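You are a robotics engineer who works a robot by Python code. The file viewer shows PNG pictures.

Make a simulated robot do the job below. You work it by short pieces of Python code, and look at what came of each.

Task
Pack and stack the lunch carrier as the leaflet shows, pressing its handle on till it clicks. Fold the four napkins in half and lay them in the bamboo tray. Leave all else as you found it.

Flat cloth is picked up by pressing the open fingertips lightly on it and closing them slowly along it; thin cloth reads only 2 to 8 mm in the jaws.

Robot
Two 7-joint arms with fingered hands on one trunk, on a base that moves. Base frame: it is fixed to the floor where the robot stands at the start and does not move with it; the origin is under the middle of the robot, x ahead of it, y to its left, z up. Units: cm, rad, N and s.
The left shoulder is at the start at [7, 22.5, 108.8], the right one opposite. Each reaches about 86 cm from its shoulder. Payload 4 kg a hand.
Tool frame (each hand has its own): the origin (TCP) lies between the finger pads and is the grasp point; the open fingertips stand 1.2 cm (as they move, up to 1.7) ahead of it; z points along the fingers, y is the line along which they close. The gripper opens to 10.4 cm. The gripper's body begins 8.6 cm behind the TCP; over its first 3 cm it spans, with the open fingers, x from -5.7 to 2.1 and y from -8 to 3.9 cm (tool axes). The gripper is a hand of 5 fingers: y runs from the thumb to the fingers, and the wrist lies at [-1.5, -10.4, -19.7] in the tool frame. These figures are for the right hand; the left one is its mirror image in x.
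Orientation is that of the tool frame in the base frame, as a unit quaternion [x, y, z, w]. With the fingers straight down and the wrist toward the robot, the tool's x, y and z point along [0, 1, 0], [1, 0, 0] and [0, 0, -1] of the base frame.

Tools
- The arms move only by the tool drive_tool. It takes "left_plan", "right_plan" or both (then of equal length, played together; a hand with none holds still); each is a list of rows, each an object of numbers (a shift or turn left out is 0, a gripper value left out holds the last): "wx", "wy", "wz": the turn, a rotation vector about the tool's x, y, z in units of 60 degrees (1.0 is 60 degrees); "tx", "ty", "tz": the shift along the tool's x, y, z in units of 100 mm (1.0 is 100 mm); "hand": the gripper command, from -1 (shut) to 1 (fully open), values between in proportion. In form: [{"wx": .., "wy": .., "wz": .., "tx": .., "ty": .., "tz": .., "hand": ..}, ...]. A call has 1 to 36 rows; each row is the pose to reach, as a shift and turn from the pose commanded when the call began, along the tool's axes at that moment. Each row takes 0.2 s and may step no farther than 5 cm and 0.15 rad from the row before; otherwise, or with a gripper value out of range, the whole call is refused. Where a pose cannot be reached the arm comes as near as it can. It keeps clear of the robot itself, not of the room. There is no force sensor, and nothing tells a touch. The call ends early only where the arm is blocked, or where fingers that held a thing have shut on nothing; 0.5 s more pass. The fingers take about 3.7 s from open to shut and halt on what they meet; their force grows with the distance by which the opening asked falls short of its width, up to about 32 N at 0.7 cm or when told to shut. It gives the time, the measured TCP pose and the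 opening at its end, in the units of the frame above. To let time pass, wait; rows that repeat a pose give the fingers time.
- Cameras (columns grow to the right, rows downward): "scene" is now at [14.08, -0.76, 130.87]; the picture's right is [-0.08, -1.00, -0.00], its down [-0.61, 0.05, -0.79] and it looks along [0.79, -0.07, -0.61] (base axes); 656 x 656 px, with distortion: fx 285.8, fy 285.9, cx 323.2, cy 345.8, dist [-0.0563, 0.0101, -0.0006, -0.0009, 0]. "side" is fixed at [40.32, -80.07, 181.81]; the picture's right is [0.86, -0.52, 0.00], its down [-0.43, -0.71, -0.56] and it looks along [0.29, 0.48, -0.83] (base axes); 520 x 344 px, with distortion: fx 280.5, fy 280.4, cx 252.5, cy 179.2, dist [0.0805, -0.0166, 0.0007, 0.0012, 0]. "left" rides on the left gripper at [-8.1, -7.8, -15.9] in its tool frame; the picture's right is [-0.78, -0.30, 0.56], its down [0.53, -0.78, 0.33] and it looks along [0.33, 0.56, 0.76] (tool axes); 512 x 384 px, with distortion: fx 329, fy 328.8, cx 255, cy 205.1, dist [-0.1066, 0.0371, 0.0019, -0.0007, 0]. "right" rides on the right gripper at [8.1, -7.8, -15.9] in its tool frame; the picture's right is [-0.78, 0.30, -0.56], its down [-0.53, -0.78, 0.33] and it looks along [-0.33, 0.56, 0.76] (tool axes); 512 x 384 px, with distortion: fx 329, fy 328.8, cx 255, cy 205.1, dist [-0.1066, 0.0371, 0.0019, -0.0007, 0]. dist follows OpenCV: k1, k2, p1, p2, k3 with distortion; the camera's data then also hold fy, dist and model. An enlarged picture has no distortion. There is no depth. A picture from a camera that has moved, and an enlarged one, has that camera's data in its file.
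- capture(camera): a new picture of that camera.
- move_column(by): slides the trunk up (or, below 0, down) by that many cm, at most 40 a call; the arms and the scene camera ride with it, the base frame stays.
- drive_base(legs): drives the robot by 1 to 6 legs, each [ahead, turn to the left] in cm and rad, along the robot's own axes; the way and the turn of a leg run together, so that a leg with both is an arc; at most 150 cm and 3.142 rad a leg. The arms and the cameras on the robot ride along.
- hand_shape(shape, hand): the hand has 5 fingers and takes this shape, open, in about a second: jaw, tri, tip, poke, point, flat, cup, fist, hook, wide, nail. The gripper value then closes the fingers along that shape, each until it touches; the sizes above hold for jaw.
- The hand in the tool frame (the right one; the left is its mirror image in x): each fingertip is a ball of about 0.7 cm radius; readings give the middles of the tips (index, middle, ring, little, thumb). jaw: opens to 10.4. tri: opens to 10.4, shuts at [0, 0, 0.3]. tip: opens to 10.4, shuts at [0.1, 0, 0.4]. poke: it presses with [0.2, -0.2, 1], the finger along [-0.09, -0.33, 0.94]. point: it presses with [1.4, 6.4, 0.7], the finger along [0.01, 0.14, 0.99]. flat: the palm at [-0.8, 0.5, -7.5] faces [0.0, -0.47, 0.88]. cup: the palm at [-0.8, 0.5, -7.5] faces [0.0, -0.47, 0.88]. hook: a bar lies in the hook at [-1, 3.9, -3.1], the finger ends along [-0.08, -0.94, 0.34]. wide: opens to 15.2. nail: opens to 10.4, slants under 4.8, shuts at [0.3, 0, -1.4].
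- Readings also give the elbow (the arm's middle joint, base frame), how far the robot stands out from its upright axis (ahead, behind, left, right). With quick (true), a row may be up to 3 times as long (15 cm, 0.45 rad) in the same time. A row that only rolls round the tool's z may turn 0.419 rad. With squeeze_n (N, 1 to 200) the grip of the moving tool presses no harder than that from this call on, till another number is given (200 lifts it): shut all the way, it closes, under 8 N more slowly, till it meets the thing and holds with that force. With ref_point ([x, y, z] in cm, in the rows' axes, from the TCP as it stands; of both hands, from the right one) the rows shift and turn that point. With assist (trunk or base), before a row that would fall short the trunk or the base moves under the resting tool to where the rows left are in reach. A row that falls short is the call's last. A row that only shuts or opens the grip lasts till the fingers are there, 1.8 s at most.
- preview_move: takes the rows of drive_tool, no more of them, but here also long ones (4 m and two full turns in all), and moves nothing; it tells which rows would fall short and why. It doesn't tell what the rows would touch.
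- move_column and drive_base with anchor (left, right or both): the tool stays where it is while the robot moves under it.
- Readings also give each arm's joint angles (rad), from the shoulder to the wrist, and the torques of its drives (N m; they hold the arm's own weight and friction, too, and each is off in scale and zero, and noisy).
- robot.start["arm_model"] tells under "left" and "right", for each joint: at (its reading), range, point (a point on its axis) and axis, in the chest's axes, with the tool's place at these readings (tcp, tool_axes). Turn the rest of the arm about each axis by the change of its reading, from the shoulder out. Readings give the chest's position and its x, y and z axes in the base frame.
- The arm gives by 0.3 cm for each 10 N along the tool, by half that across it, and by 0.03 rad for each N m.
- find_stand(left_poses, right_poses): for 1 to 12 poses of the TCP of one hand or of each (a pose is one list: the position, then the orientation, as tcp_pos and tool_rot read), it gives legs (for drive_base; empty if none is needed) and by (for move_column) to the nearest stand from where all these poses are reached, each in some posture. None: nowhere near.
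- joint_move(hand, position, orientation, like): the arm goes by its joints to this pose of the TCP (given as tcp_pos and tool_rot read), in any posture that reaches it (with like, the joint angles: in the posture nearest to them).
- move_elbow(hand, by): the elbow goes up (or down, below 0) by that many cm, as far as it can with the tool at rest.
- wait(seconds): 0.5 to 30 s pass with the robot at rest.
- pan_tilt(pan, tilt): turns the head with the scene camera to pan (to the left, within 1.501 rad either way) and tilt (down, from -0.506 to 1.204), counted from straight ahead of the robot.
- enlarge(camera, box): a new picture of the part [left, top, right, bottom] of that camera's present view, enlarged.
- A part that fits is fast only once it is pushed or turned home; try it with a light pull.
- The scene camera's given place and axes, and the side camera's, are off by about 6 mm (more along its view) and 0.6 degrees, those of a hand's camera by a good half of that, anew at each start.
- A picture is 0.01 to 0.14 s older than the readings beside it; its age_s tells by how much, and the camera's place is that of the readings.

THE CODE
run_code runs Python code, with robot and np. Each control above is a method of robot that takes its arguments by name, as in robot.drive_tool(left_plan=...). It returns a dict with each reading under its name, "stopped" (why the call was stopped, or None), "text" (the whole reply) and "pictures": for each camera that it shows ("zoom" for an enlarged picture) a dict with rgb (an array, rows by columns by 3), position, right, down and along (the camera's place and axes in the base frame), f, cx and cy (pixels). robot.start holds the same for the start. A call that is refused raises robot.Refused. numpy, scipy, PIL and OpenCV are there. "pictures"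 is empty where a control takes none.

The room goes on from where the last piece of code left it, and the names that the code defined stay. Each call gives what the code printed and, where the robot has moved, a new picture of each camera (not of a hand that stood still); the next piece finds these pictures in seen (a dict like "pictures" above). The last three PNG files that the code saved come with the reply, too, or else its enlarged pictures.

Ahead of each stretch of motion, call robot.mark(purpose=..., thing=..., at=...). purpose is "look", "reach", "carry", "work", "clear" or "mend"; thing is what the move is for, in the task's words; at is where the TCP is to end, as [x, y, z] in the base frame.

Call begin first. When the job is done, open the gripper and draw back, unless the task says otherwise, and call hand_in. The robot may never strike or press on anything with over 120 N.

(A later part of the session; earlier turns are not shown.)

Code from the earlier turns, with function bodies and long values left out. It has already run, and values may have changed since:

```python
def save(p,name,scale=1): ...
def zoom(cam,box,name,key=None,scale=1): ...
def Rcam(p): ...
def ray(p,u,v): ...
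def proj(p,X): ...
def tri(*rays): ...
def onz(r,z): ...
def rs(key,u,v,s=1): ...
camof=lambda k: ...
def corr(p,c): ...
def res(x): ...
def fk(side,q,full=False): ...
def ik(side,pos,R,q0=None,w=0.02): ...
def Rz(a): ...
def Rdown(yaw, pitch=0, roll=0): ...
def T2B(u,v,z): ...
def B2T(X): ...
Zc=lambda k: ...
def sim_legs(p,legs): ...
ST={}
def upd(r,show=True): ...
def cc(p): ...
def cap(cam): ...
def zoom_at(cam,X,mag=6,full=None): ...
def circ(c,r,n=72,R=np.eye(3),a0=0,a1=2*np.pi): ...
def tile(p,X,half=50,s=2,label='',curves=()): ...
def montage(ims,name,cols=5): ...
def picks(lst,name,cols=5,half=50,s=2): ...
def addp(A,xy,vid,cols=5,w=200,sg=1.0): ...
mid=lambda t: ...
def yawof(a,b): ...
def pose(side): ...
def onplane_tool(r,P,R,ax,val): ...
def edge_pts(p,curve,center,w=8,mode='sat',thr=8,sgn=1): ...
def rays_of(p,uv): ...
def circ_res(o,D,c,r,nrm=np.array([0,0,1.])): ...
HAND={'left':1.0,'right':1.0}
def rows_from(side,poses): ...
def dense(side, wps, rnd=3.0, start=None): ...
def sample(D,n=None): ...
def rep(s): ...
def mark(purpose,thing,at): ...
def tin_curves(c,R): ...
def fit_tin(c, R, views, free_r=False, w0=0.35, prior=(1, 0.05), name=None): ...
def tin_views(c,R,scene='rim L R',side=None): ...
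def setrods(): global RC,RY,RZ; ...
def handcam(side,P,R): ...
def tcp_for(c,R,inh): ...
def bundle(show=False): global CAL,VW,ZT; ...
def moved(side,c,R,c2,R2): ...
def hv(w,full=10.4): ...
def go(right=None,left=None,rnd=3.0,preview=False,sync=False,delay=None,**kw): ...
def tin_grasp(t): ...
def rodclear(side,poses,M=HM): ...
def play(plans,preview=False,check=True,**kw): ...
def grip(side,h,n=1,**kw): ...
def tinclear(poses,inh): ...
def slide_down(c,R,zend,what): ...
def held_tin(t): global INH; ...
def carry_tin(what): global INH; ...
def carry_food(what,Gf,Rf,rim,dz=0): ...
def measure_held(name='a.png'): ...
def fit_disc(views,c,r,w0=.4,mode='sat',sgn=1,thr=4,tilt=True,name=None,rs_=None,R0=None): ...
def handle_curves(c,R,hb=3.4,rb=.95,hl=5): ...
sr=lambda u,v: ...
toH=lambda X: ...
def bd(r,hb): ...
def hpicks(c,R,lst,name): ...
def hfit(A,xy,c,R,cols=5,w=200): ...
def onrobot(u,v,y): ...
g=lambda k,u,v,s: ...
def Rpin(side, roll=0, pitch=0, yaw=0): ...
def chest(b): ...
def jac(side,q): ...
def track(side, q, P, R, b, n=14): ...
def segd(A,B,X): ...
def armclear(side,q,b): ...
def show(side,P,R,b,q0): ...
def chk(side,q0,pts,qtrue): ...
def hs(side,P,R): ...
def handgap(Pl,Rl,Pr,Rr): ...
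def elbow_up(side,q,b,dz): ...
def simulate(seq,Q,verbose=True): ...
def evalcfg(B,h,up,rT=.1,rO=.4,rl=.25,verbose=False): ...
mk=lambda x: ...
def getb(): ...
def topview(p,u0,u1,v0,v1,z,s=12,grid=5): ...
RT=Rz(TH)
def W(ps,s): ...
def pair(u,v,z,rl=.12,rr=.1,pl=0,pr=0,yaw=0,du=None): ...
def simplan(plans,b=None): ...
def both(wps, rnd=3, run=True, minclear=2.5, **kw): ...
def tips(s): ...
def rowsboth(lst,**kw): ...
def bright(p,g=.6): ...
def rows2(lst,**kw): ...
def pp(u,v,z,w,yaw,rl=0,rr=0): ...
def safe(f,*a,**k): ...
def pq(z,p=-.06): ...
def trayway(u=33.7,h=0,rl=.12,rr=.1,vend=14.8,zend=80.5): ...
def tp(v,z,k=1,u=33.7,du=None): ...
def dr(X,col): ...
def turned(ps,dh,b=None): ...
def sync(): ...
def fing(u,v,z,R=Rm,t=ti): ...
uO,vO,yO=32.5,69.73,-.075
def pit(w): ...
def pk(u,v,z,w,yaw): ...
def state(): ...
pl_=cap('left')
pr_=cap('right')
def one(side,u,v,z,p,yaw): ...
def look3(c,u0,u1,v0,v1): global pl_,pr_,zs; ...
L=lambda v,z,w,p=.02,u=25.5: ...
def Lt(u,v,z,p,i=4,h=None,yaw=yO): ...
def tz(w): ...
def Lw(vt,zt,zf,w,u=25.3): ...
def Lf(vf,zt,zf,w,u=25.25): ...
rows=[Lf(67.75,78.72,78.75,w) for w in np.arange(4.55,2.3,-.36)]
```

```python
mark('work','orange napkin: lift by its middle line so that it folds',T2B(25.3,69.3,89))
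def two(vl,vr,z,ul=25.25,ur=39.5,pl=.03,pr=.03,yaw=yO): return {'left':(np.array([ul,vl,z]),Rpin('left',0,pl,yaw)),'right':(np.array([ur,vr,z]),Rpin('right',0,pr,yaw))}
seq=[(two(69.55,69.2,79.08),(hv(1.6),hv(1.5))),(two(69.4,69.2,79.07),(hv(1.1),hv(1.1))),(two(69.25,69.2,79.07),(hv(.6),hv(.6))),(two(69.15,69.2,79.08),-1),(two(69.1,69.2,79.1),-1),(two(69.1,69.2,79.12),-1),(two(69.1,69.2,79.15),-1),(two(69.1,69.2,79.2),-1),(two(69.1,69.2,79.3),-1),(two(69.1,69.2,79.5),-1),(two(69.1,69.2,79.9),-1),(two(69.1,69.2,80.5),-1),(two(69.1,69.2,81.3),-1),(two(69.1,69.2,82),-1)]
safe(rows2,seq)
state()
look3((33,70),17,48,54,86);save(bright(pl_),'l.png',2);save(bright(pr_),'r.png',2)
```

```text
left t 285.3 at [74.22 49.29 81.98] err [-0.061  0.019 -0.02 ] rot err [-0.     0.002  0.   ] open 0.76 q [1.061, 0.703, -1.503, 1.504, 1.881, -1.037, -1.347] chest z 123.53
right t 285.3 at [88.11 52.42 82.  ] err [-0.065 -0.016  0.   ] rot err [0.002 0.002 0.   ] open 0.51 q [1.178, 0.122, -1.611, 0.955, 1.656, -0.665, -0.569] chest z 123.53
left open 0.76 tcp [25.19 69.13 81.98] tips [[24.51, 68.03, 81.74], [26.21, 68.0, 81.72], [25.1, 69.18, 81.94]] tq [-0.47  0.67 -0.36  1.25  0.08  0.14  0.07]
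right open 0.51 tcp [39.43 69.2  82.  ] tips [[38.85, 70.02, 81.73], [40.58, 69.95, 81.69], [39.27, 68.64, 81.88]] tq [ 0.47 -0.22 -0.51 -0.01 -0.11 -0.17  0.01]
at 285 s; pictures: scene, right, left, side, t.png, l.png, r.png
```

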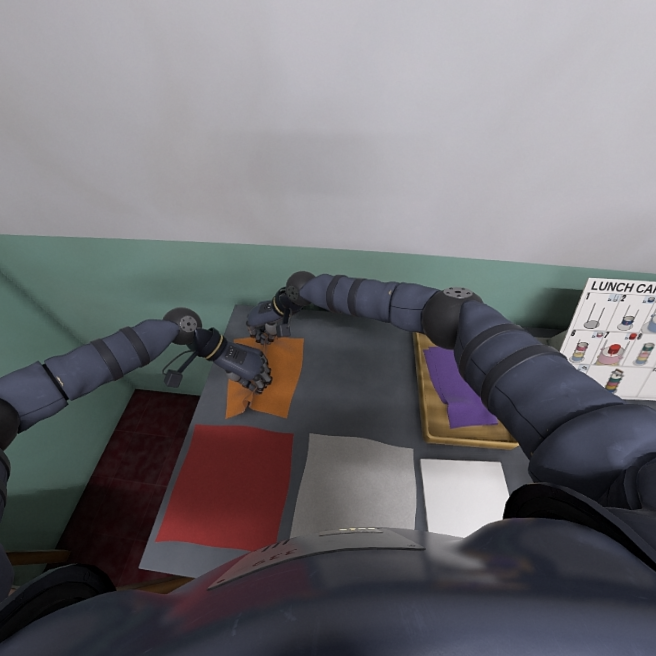

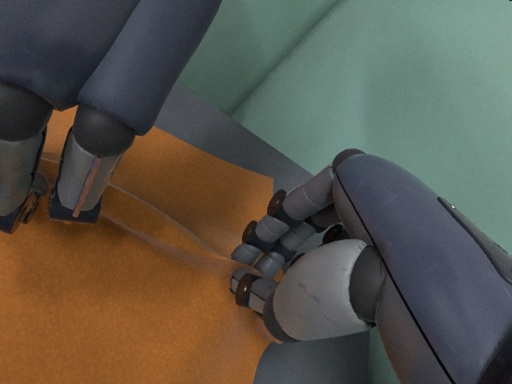

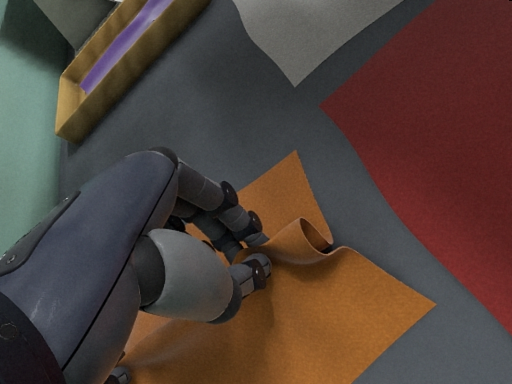

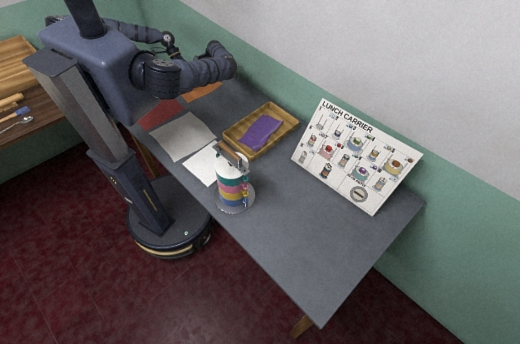

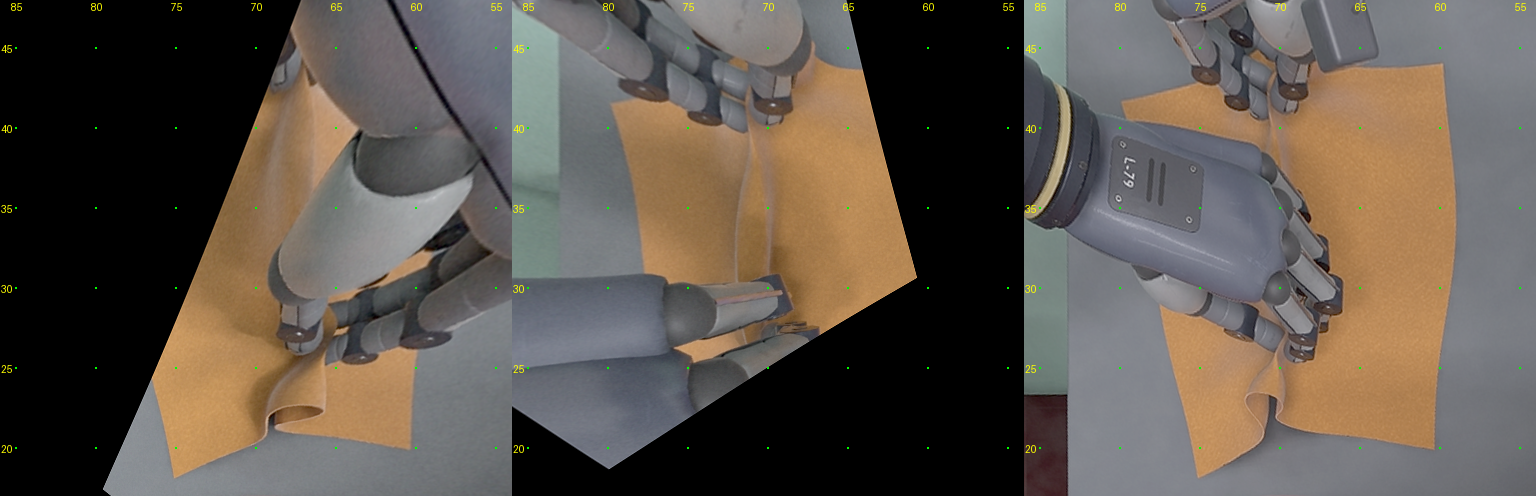

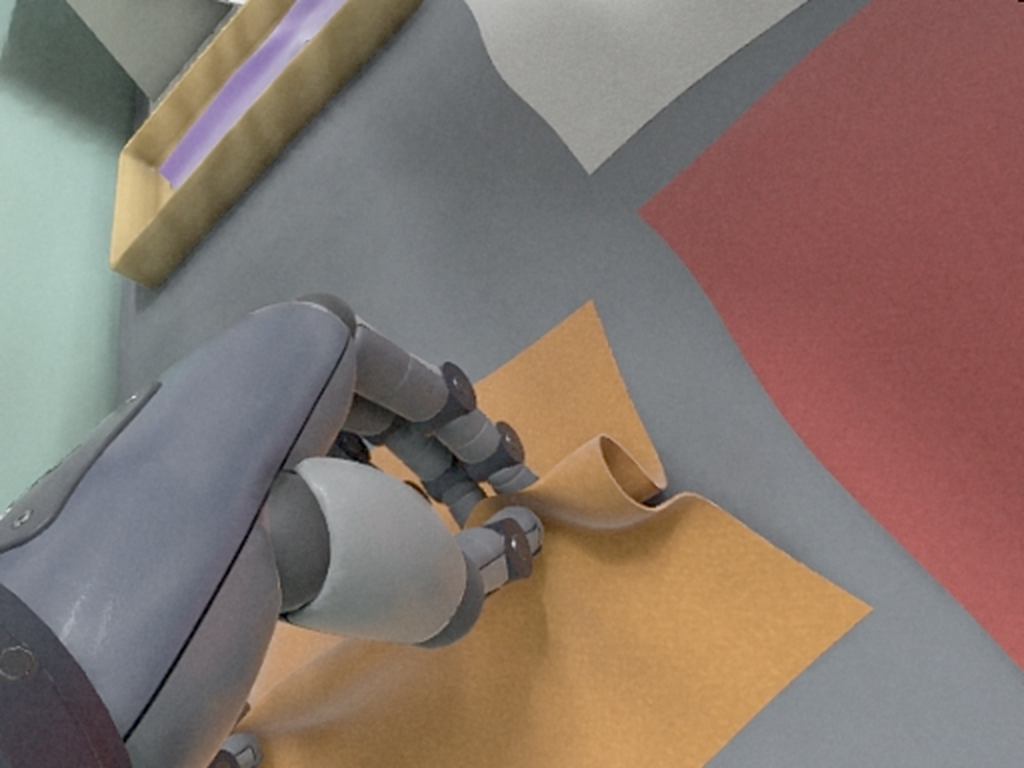

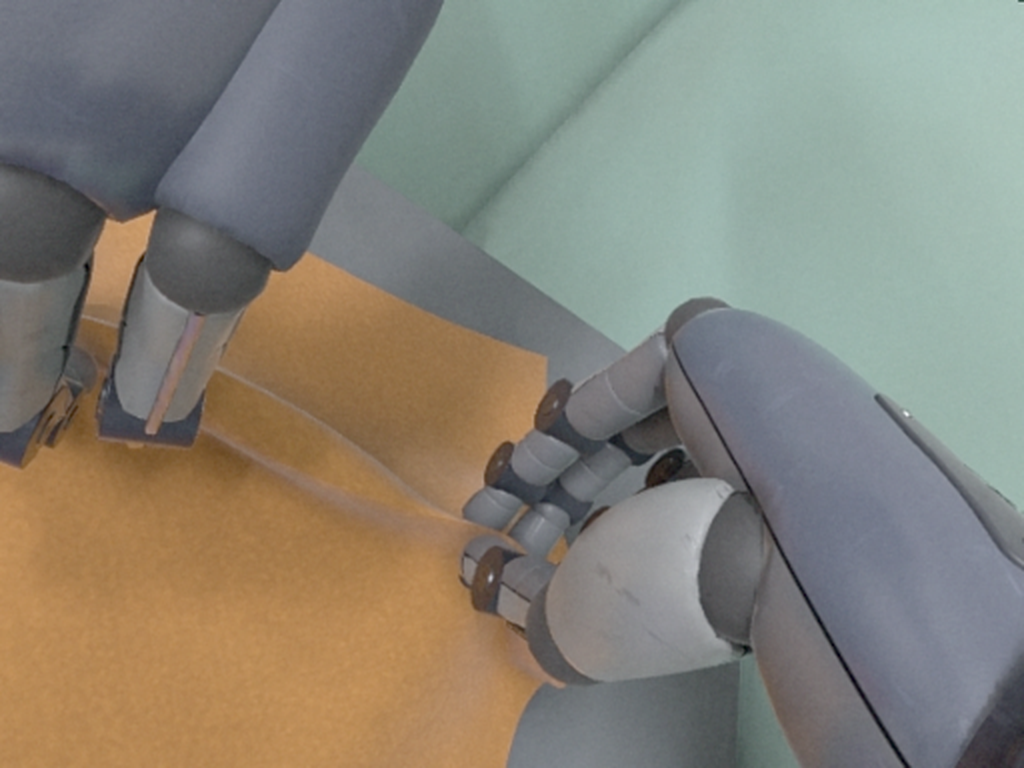

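```python
safe(both,[(two(69.0,69.0,91.5,25.3,39.5,.04,0,-.02),-1,1.3)])
za=zoom_at('left',T2B(23,69,84),1.6);zb=zoom_at('scene',T2B(28,69,84),5);pr_=cap('right')
save(bright(za),'a.png',2);save(bright(zb),'b.png',1.6);save(bright(pr_),'r.png',2)
```

```text
sim left clear 59.6 margin (0.83, 4) j6min 1.04 err 0.0 q [ 1.2   0.79 -1.45  1.68  1.92 -1.1  -1.14]
  sim right clear 19.4 margin (0.53, 2) j6min 0.68 err 0.0 q [ 1.35  0.18 -1.59  1.11  1.68 -0.82 -0.47]
  hand gap 6.0
left t 287.6 at [74.32 49.26 91.46] err [-0.031  0.076 -0.04 ] rot err [ 0.004 -0.004 -0.001] open 0.76 q [1.206, 0.792, -1.457, 1.688, 1.913, -1.1, -1.143] chest z 123.54
right t 287.6 at [88.19 52.28 91.52] err [-0.028  0.039  0.02 ] rot err [-0.002 -0.    -0.003] open 0.51 q [1.349, 0.178, -1.595, 1.112, 1.676, -0.82, -0.463] chest z 123.54
at 288 s; pictures: scene, right, left, side, a.png, b.png, r.png
```

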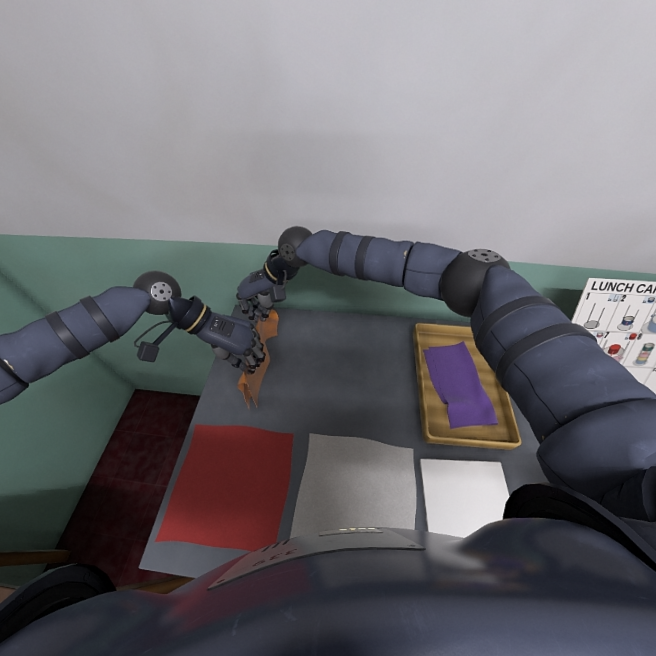

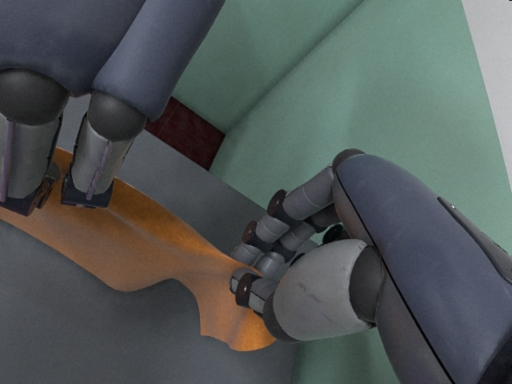

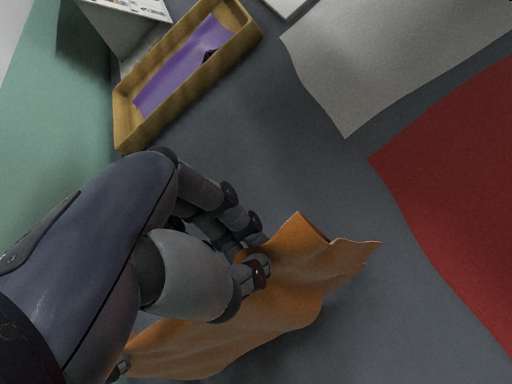

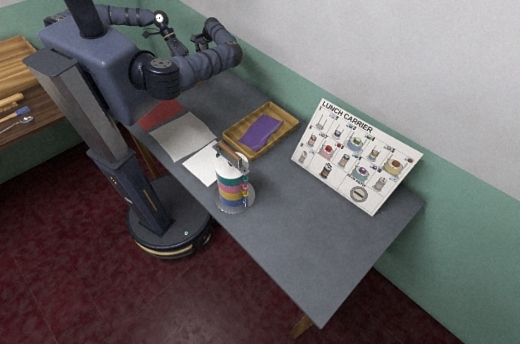

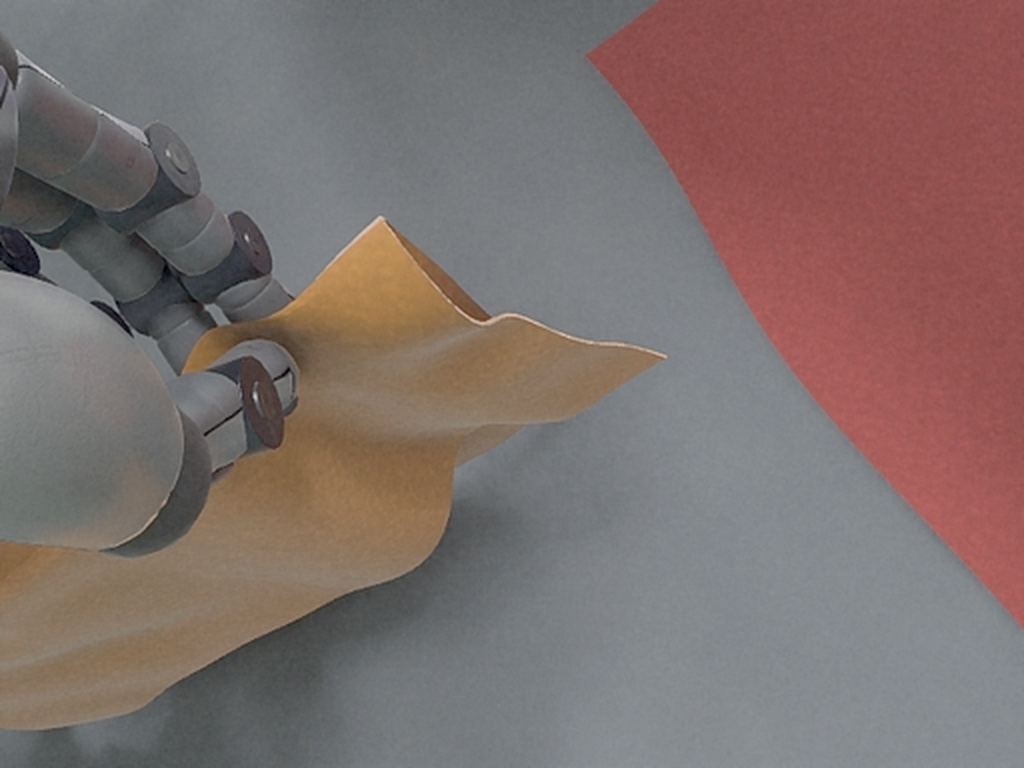

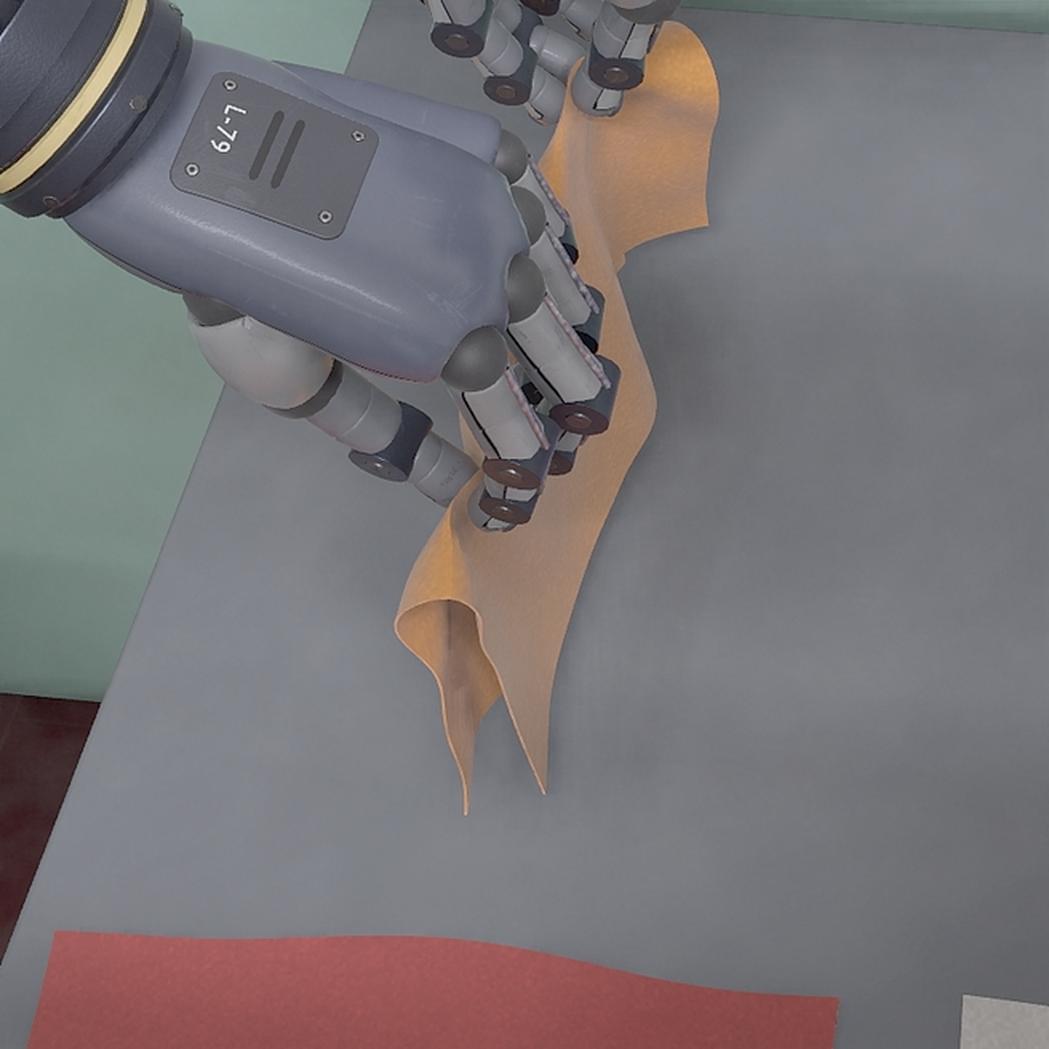

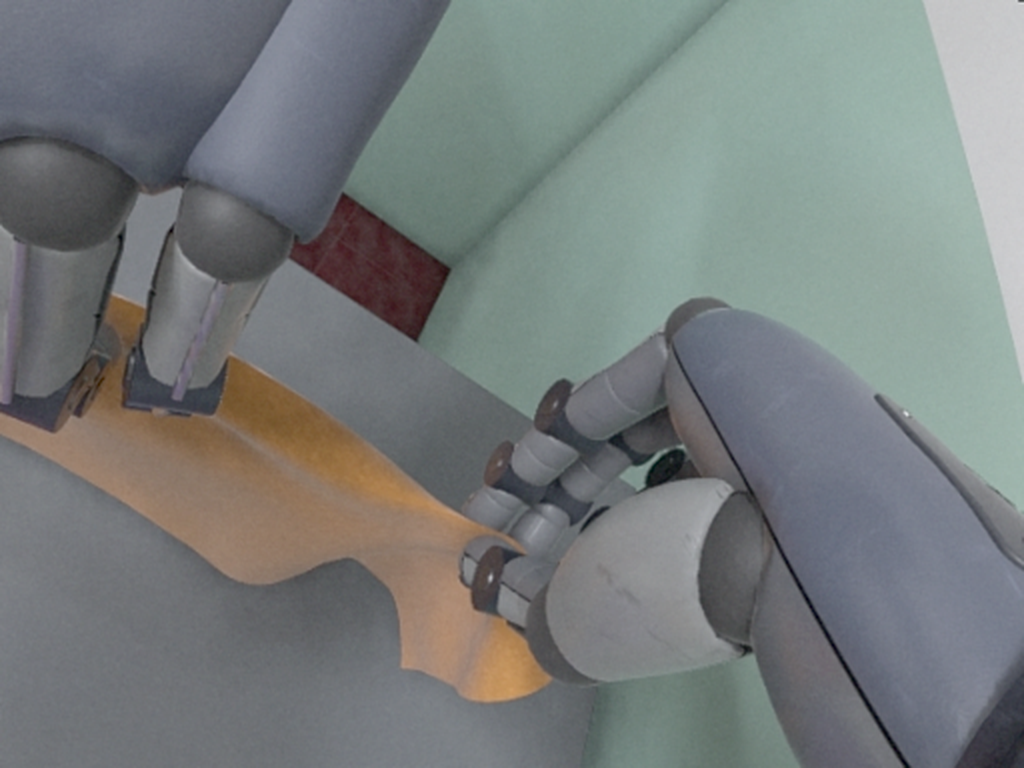

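```python
A,B,C=cc(za),cc(zb),cc(pr_)
X,e=tri(ray(A,667/2,356/2),ray(B,466/1.6,815/1.6));print('near left',B2T(X).round(2),e)
r=ray(B,545/1.6,795/1.6)
for z in (78.2,79,80,81,82): X=onz(r,z);print(z,B2T(X).round(1),(proj(A,X)[0]*2).round(),(proj(C,X)[0]*2).round())
X,e=tri(ray(C,402/2,668/2),ray(B,708/1.6,226/1.6));print('far right',B2T(X).round(2),e)
zd=zoom_at('side',T2B(32,69,85),6);save(bright(zd),'a.png',2)
save(bright(zoom_at('right',T2B(42,67,84),2)),'b.png',2)
save(bright(cap('left')),'l.png',2)
```

```text
near left [19.32 69.44 81.78] [0.13, 0.13]
78.2 [21.7 68.3 78.2] [597. 394.] [-95. 401.]
79 [21.4 68.1 79. ] [594. 375.] [-113.  393.]
80 [21.  67.8 80. ] [590. 351.] [-139.  383.]
81 [20.6 67.5 81. ] [586. 325.] [-168.  372.]
82 [20.2 67.2 82. ] [582. 298.] [-201.  360.]
far right [42.84 67.11 80.08] [0.06, 0.06]
at 290 s; pictures: a.png, b.png, l.png
```

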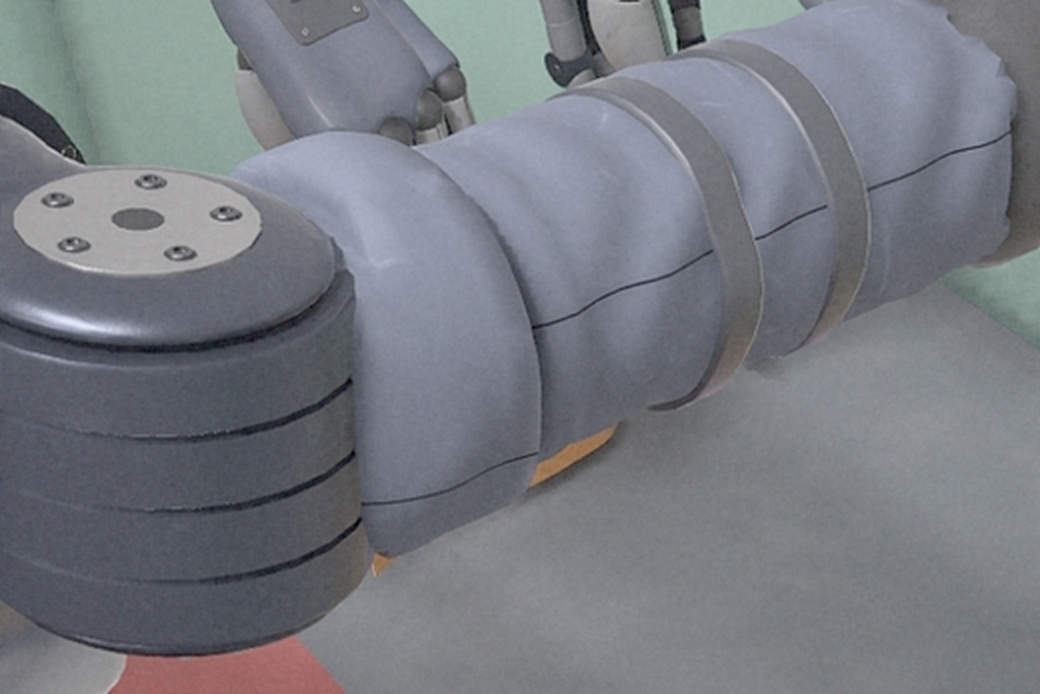

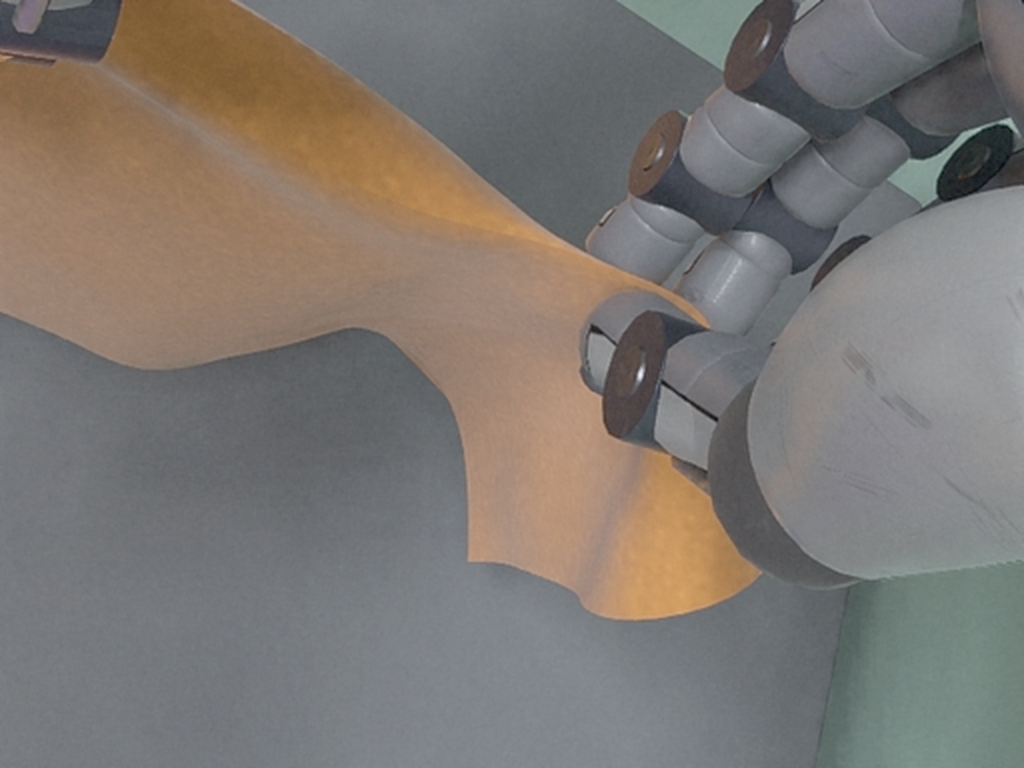

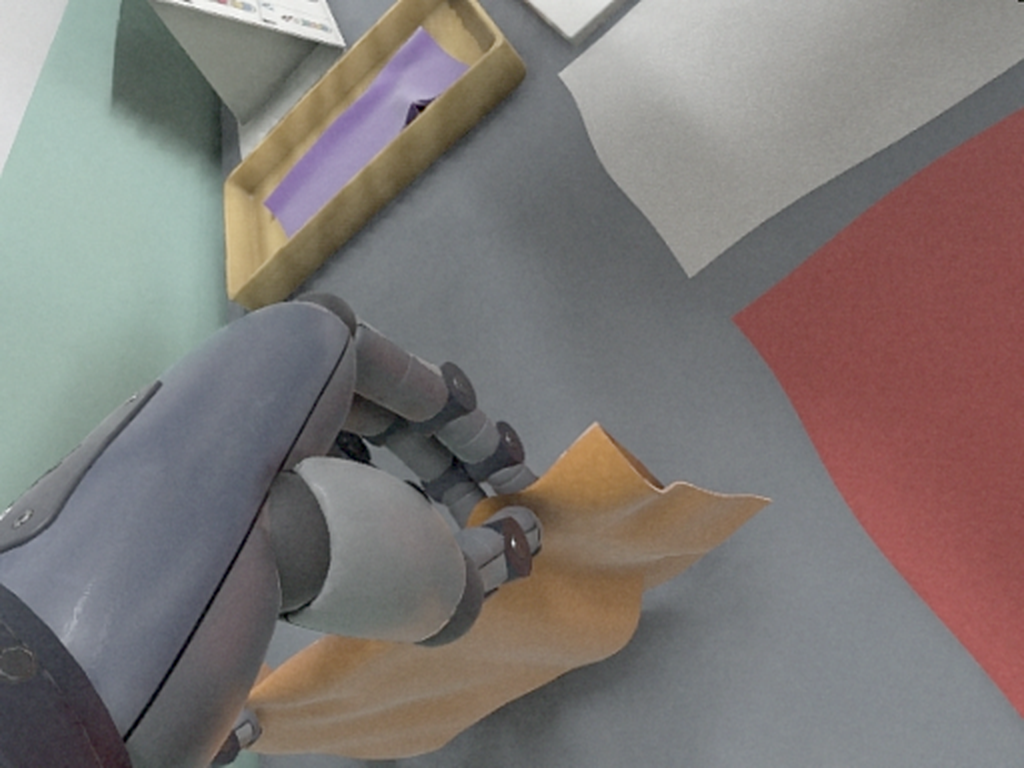

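```python
X,e=tri(ray(cc(zd),374/2,576/2),ray(B,545/1.6,795/1.6));print('near right',B2T(X).round(2),e)
zb=zoom_at('scene',T2B(30,69,84),5);save(bright(zb),'b.png',1.6)
zd=zoom_at('side',T2B(22,69,82),6);save(bright(zd),'a.png',2)
```

```text
near right [21.56 68.2  78.59] [0.01, 0.01]
at 290 s; pictures: b.png, a.png
```

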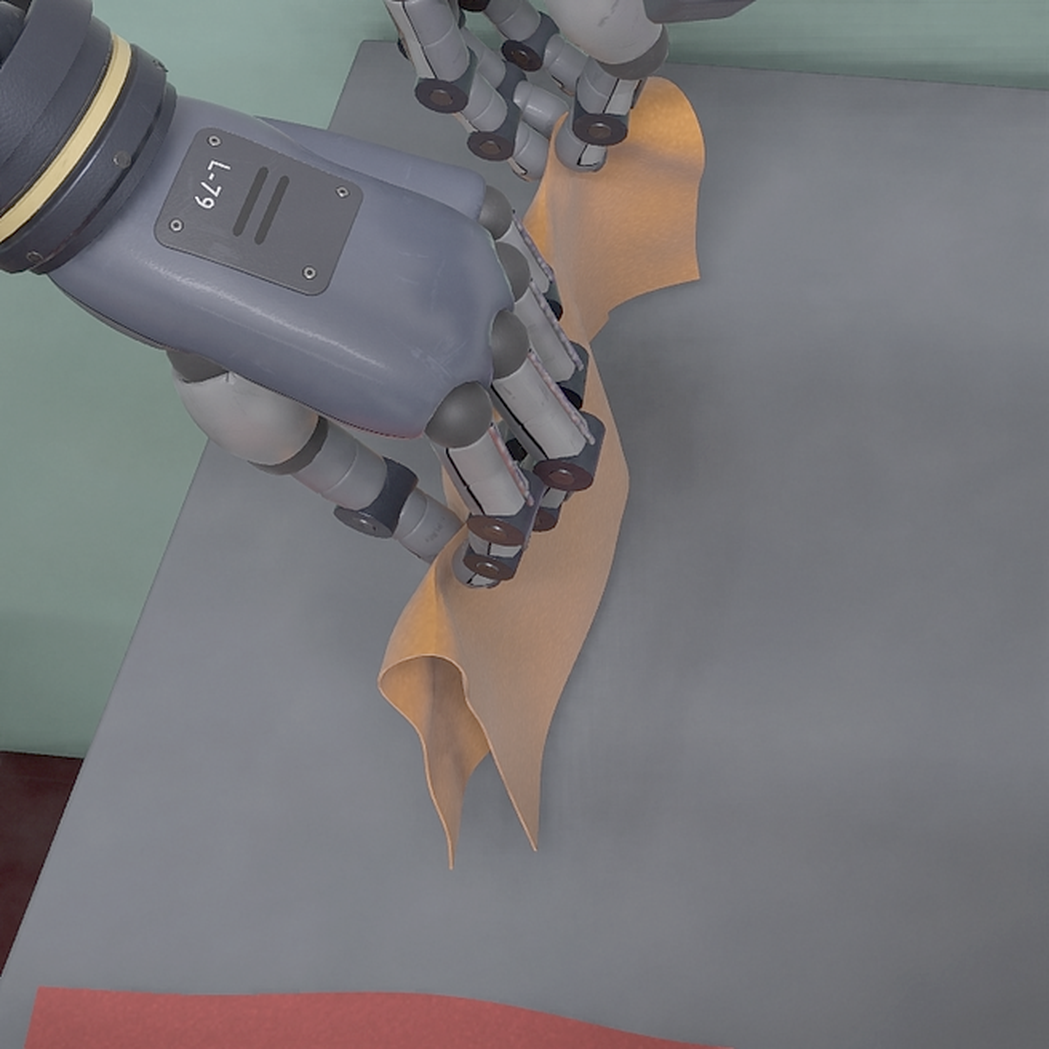

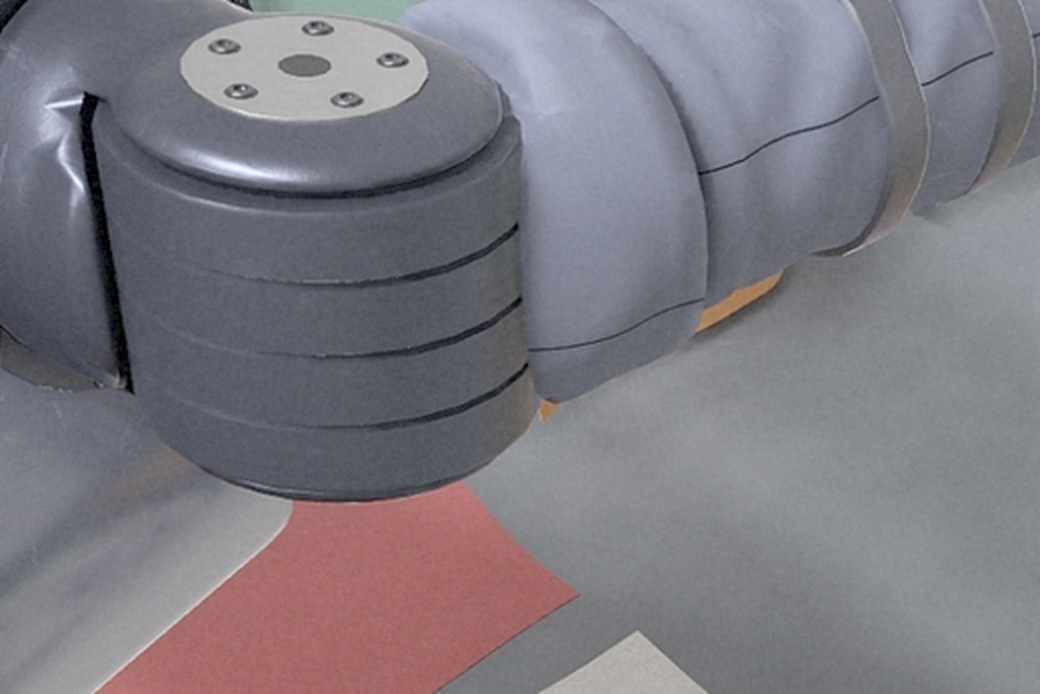

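```python
def tw(vl,zl,vr,zr,k=.5,uc=34.2,du=7.1):
    yaw=np.arctan2(vr-vl,2*du)*.7;d=np.sqrt(max(du**2-((vr-vl)/2)**2-((zr-zl)/2)**2,1))
    return {'left':(np.array([uc-d,vl,zl]),Rpin('left',.12*k,.25*k,yaw)),'right':(np.array([uc+d,vr,zr]),Rpin('right',0,-.2*k,yaw))}
mark('carry','orange napkin, folded, into the bamboo tray',W(tw(25.2,91.8,25.4,90.5),'left')[0])
r=upd(robot.drive_base(legs=[[0,-.3]]));print(r['stopped'],r['t']);sync();print(getb())
safe(both,[(tw(40,95.8,39,95,.3,35),-1,2.6),(tw(25.2,96,25.4,95),-1,2.2),(tw(25.2,92.3,25.4,91),-1,1.2)],rnd=2)
robot.wait(seconds=.5) if False else None
za=cap('left');zb=zoom_at('scene',T2B(32,25,84),4);pr_=cap('right');zd=zoom_at('side',T2B(33,25,84),5)
save(bright(za),'l.png',2);save(bright(zb),'b.png',1.6);save(bright(zd),'d.png',2)
```

```text
None 291.7
(np.float64(-16.369654110743074), np.float64(45.95727811940903), -0.0368245024010799, np.float64(123.54))
  sim left clear 35.3 margin (0.51, 2) j6min 0.72 err 0.0 q [ 1.26  0.11 -1.61  1.55  1.27 -0.72 -0.09]
  sim right clear 7.5 margin (0.59, 2) j6min 0.83 err 0.0 q [ 1.31  0.67 -1.49  1.22  1.91 -1.18 -1.2 ]
  hand gap 5.5
left t 296.2 at [85.57  6.8  92.33] err [ 0.001 -0.005  0.03 ] rot err [-0.003 -0.     0.004] open 0.73 q [1.255, 0.11, -1.595, 1.548, 1.26, -0.73, -0.087] chest z 123.56
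right t 296.2 at [99.27 10.05 91.01] err [-0.063  0.005  0.01 ] rot err [ 0.001  0.001 -0.006] open 0.51 q [1.297, 0.67, -1.475, 1.229, 1.901, -1.185, -1.187] chest z 123.56
at 297 s; pictures: scene, right, left, side, l.png, b.png, d.png
```

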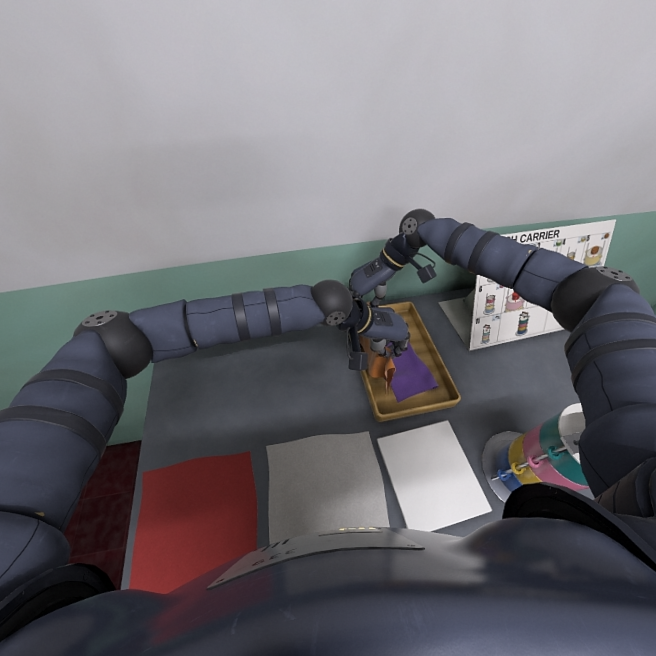

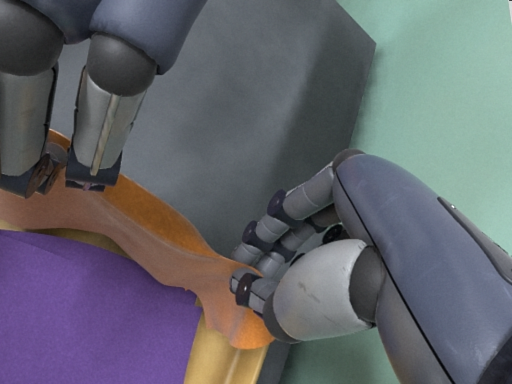

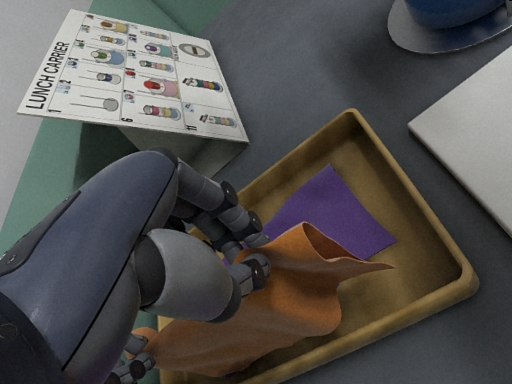

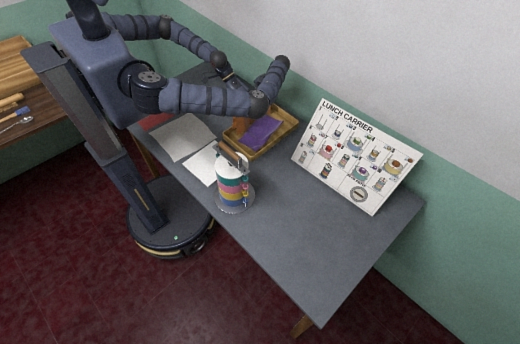

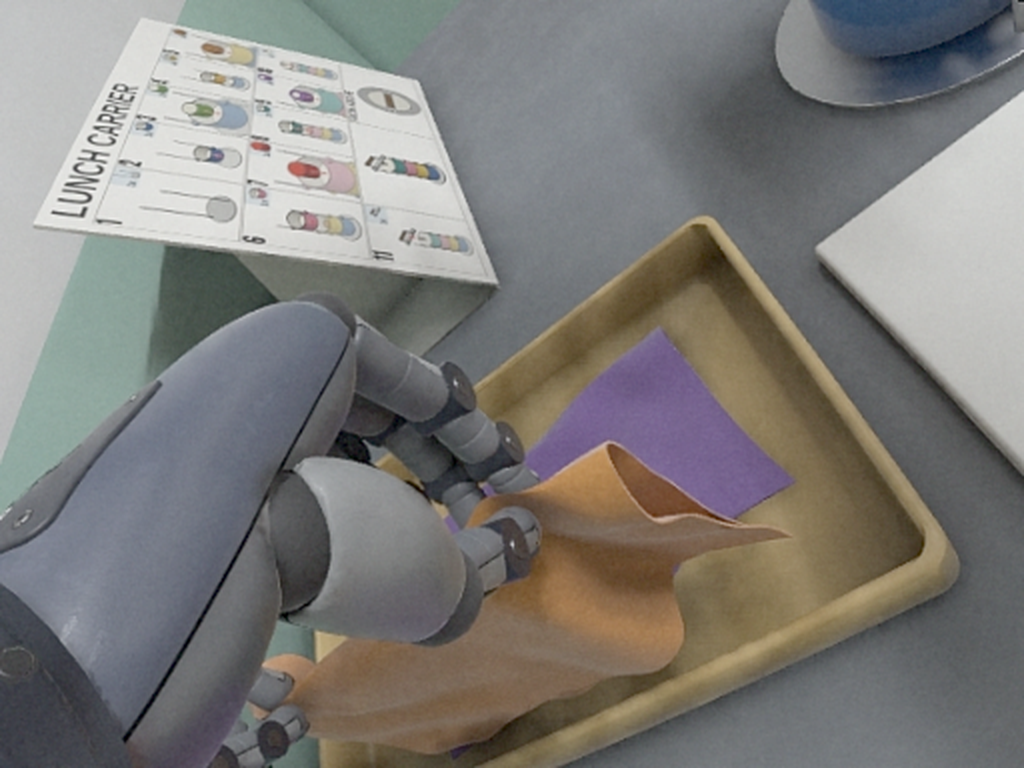

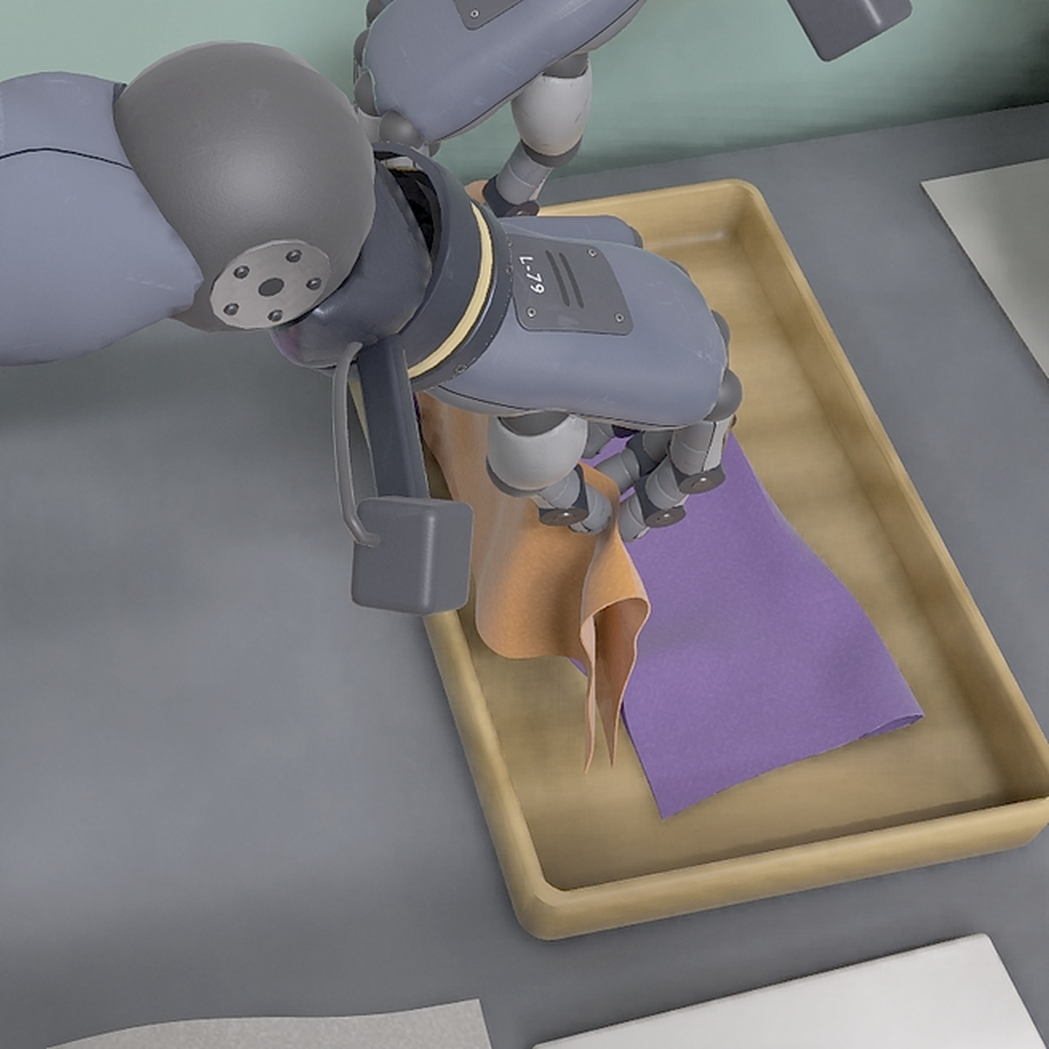

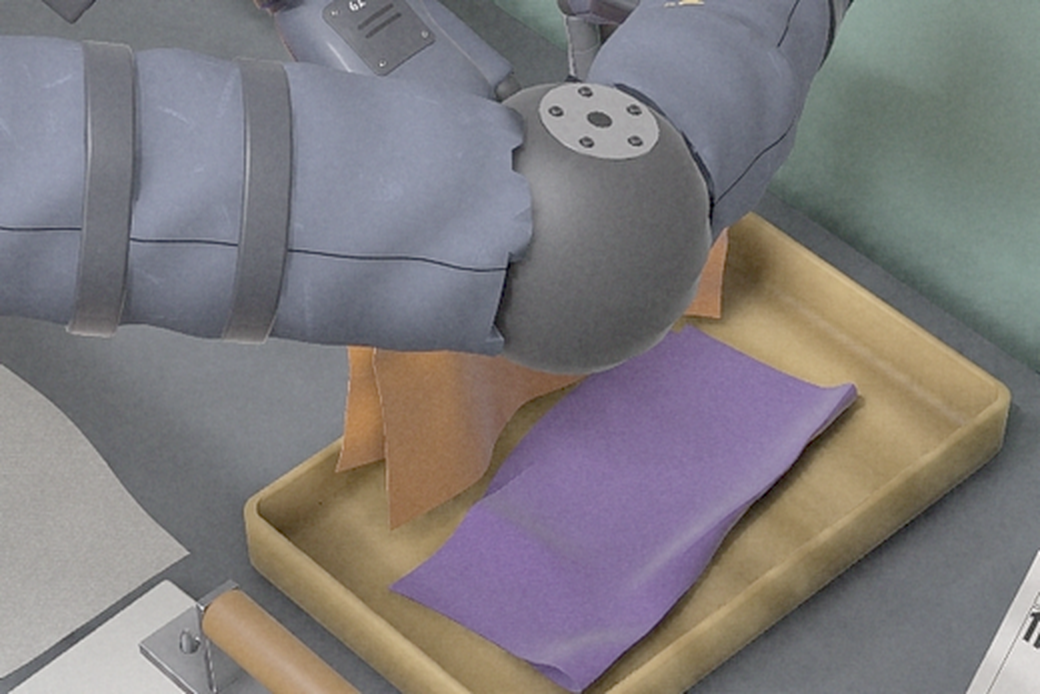

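```python
A,B,D_=cc(za),cc(zb),cc(zd)
for n,rs in (('near top',[ray(A,790/2,536/2),ray(B,585/1.6,772/1.6),ray(D_,335/2,472/2)]),('near bottom',[ray(B,612/1.6,767/1.6),ray(D_,390/2,529/2)])):
    X,e=tri(*rs);print(n,B2T(X).round(2),e)
zr=zoom_at('right',T2B(43,24,82),2.2);save(bright(zr),'a.png',2)
zl=zoom_at('left',T2B(40,26,82),2.2);save(bright(zl),'l.png',2)
for z in (78.5,79.5,80.5): X=onz(ray(D_,720/2,317/2),z);print(B2T(X).round(1),(proj(cc(zr),X)[0]*2).round(),(proj(cc(zl),X)[0]*2).round())
```

```text
near top [21.44 25.72 83.4 ] [0.09, 0.04, 0.1]
near bottom [22.76 23.57 80.14] [0.06, 0.06]
[46.  24.1 78.5] [574. 476.] [439. 682.]
[45.2 23.3 79.5] [549. 496.] [428. 640.]
[44.4 22.6 80.5] [522. 517.] [418. 597.]
at 299 s; pictures: a.png, l.png
```

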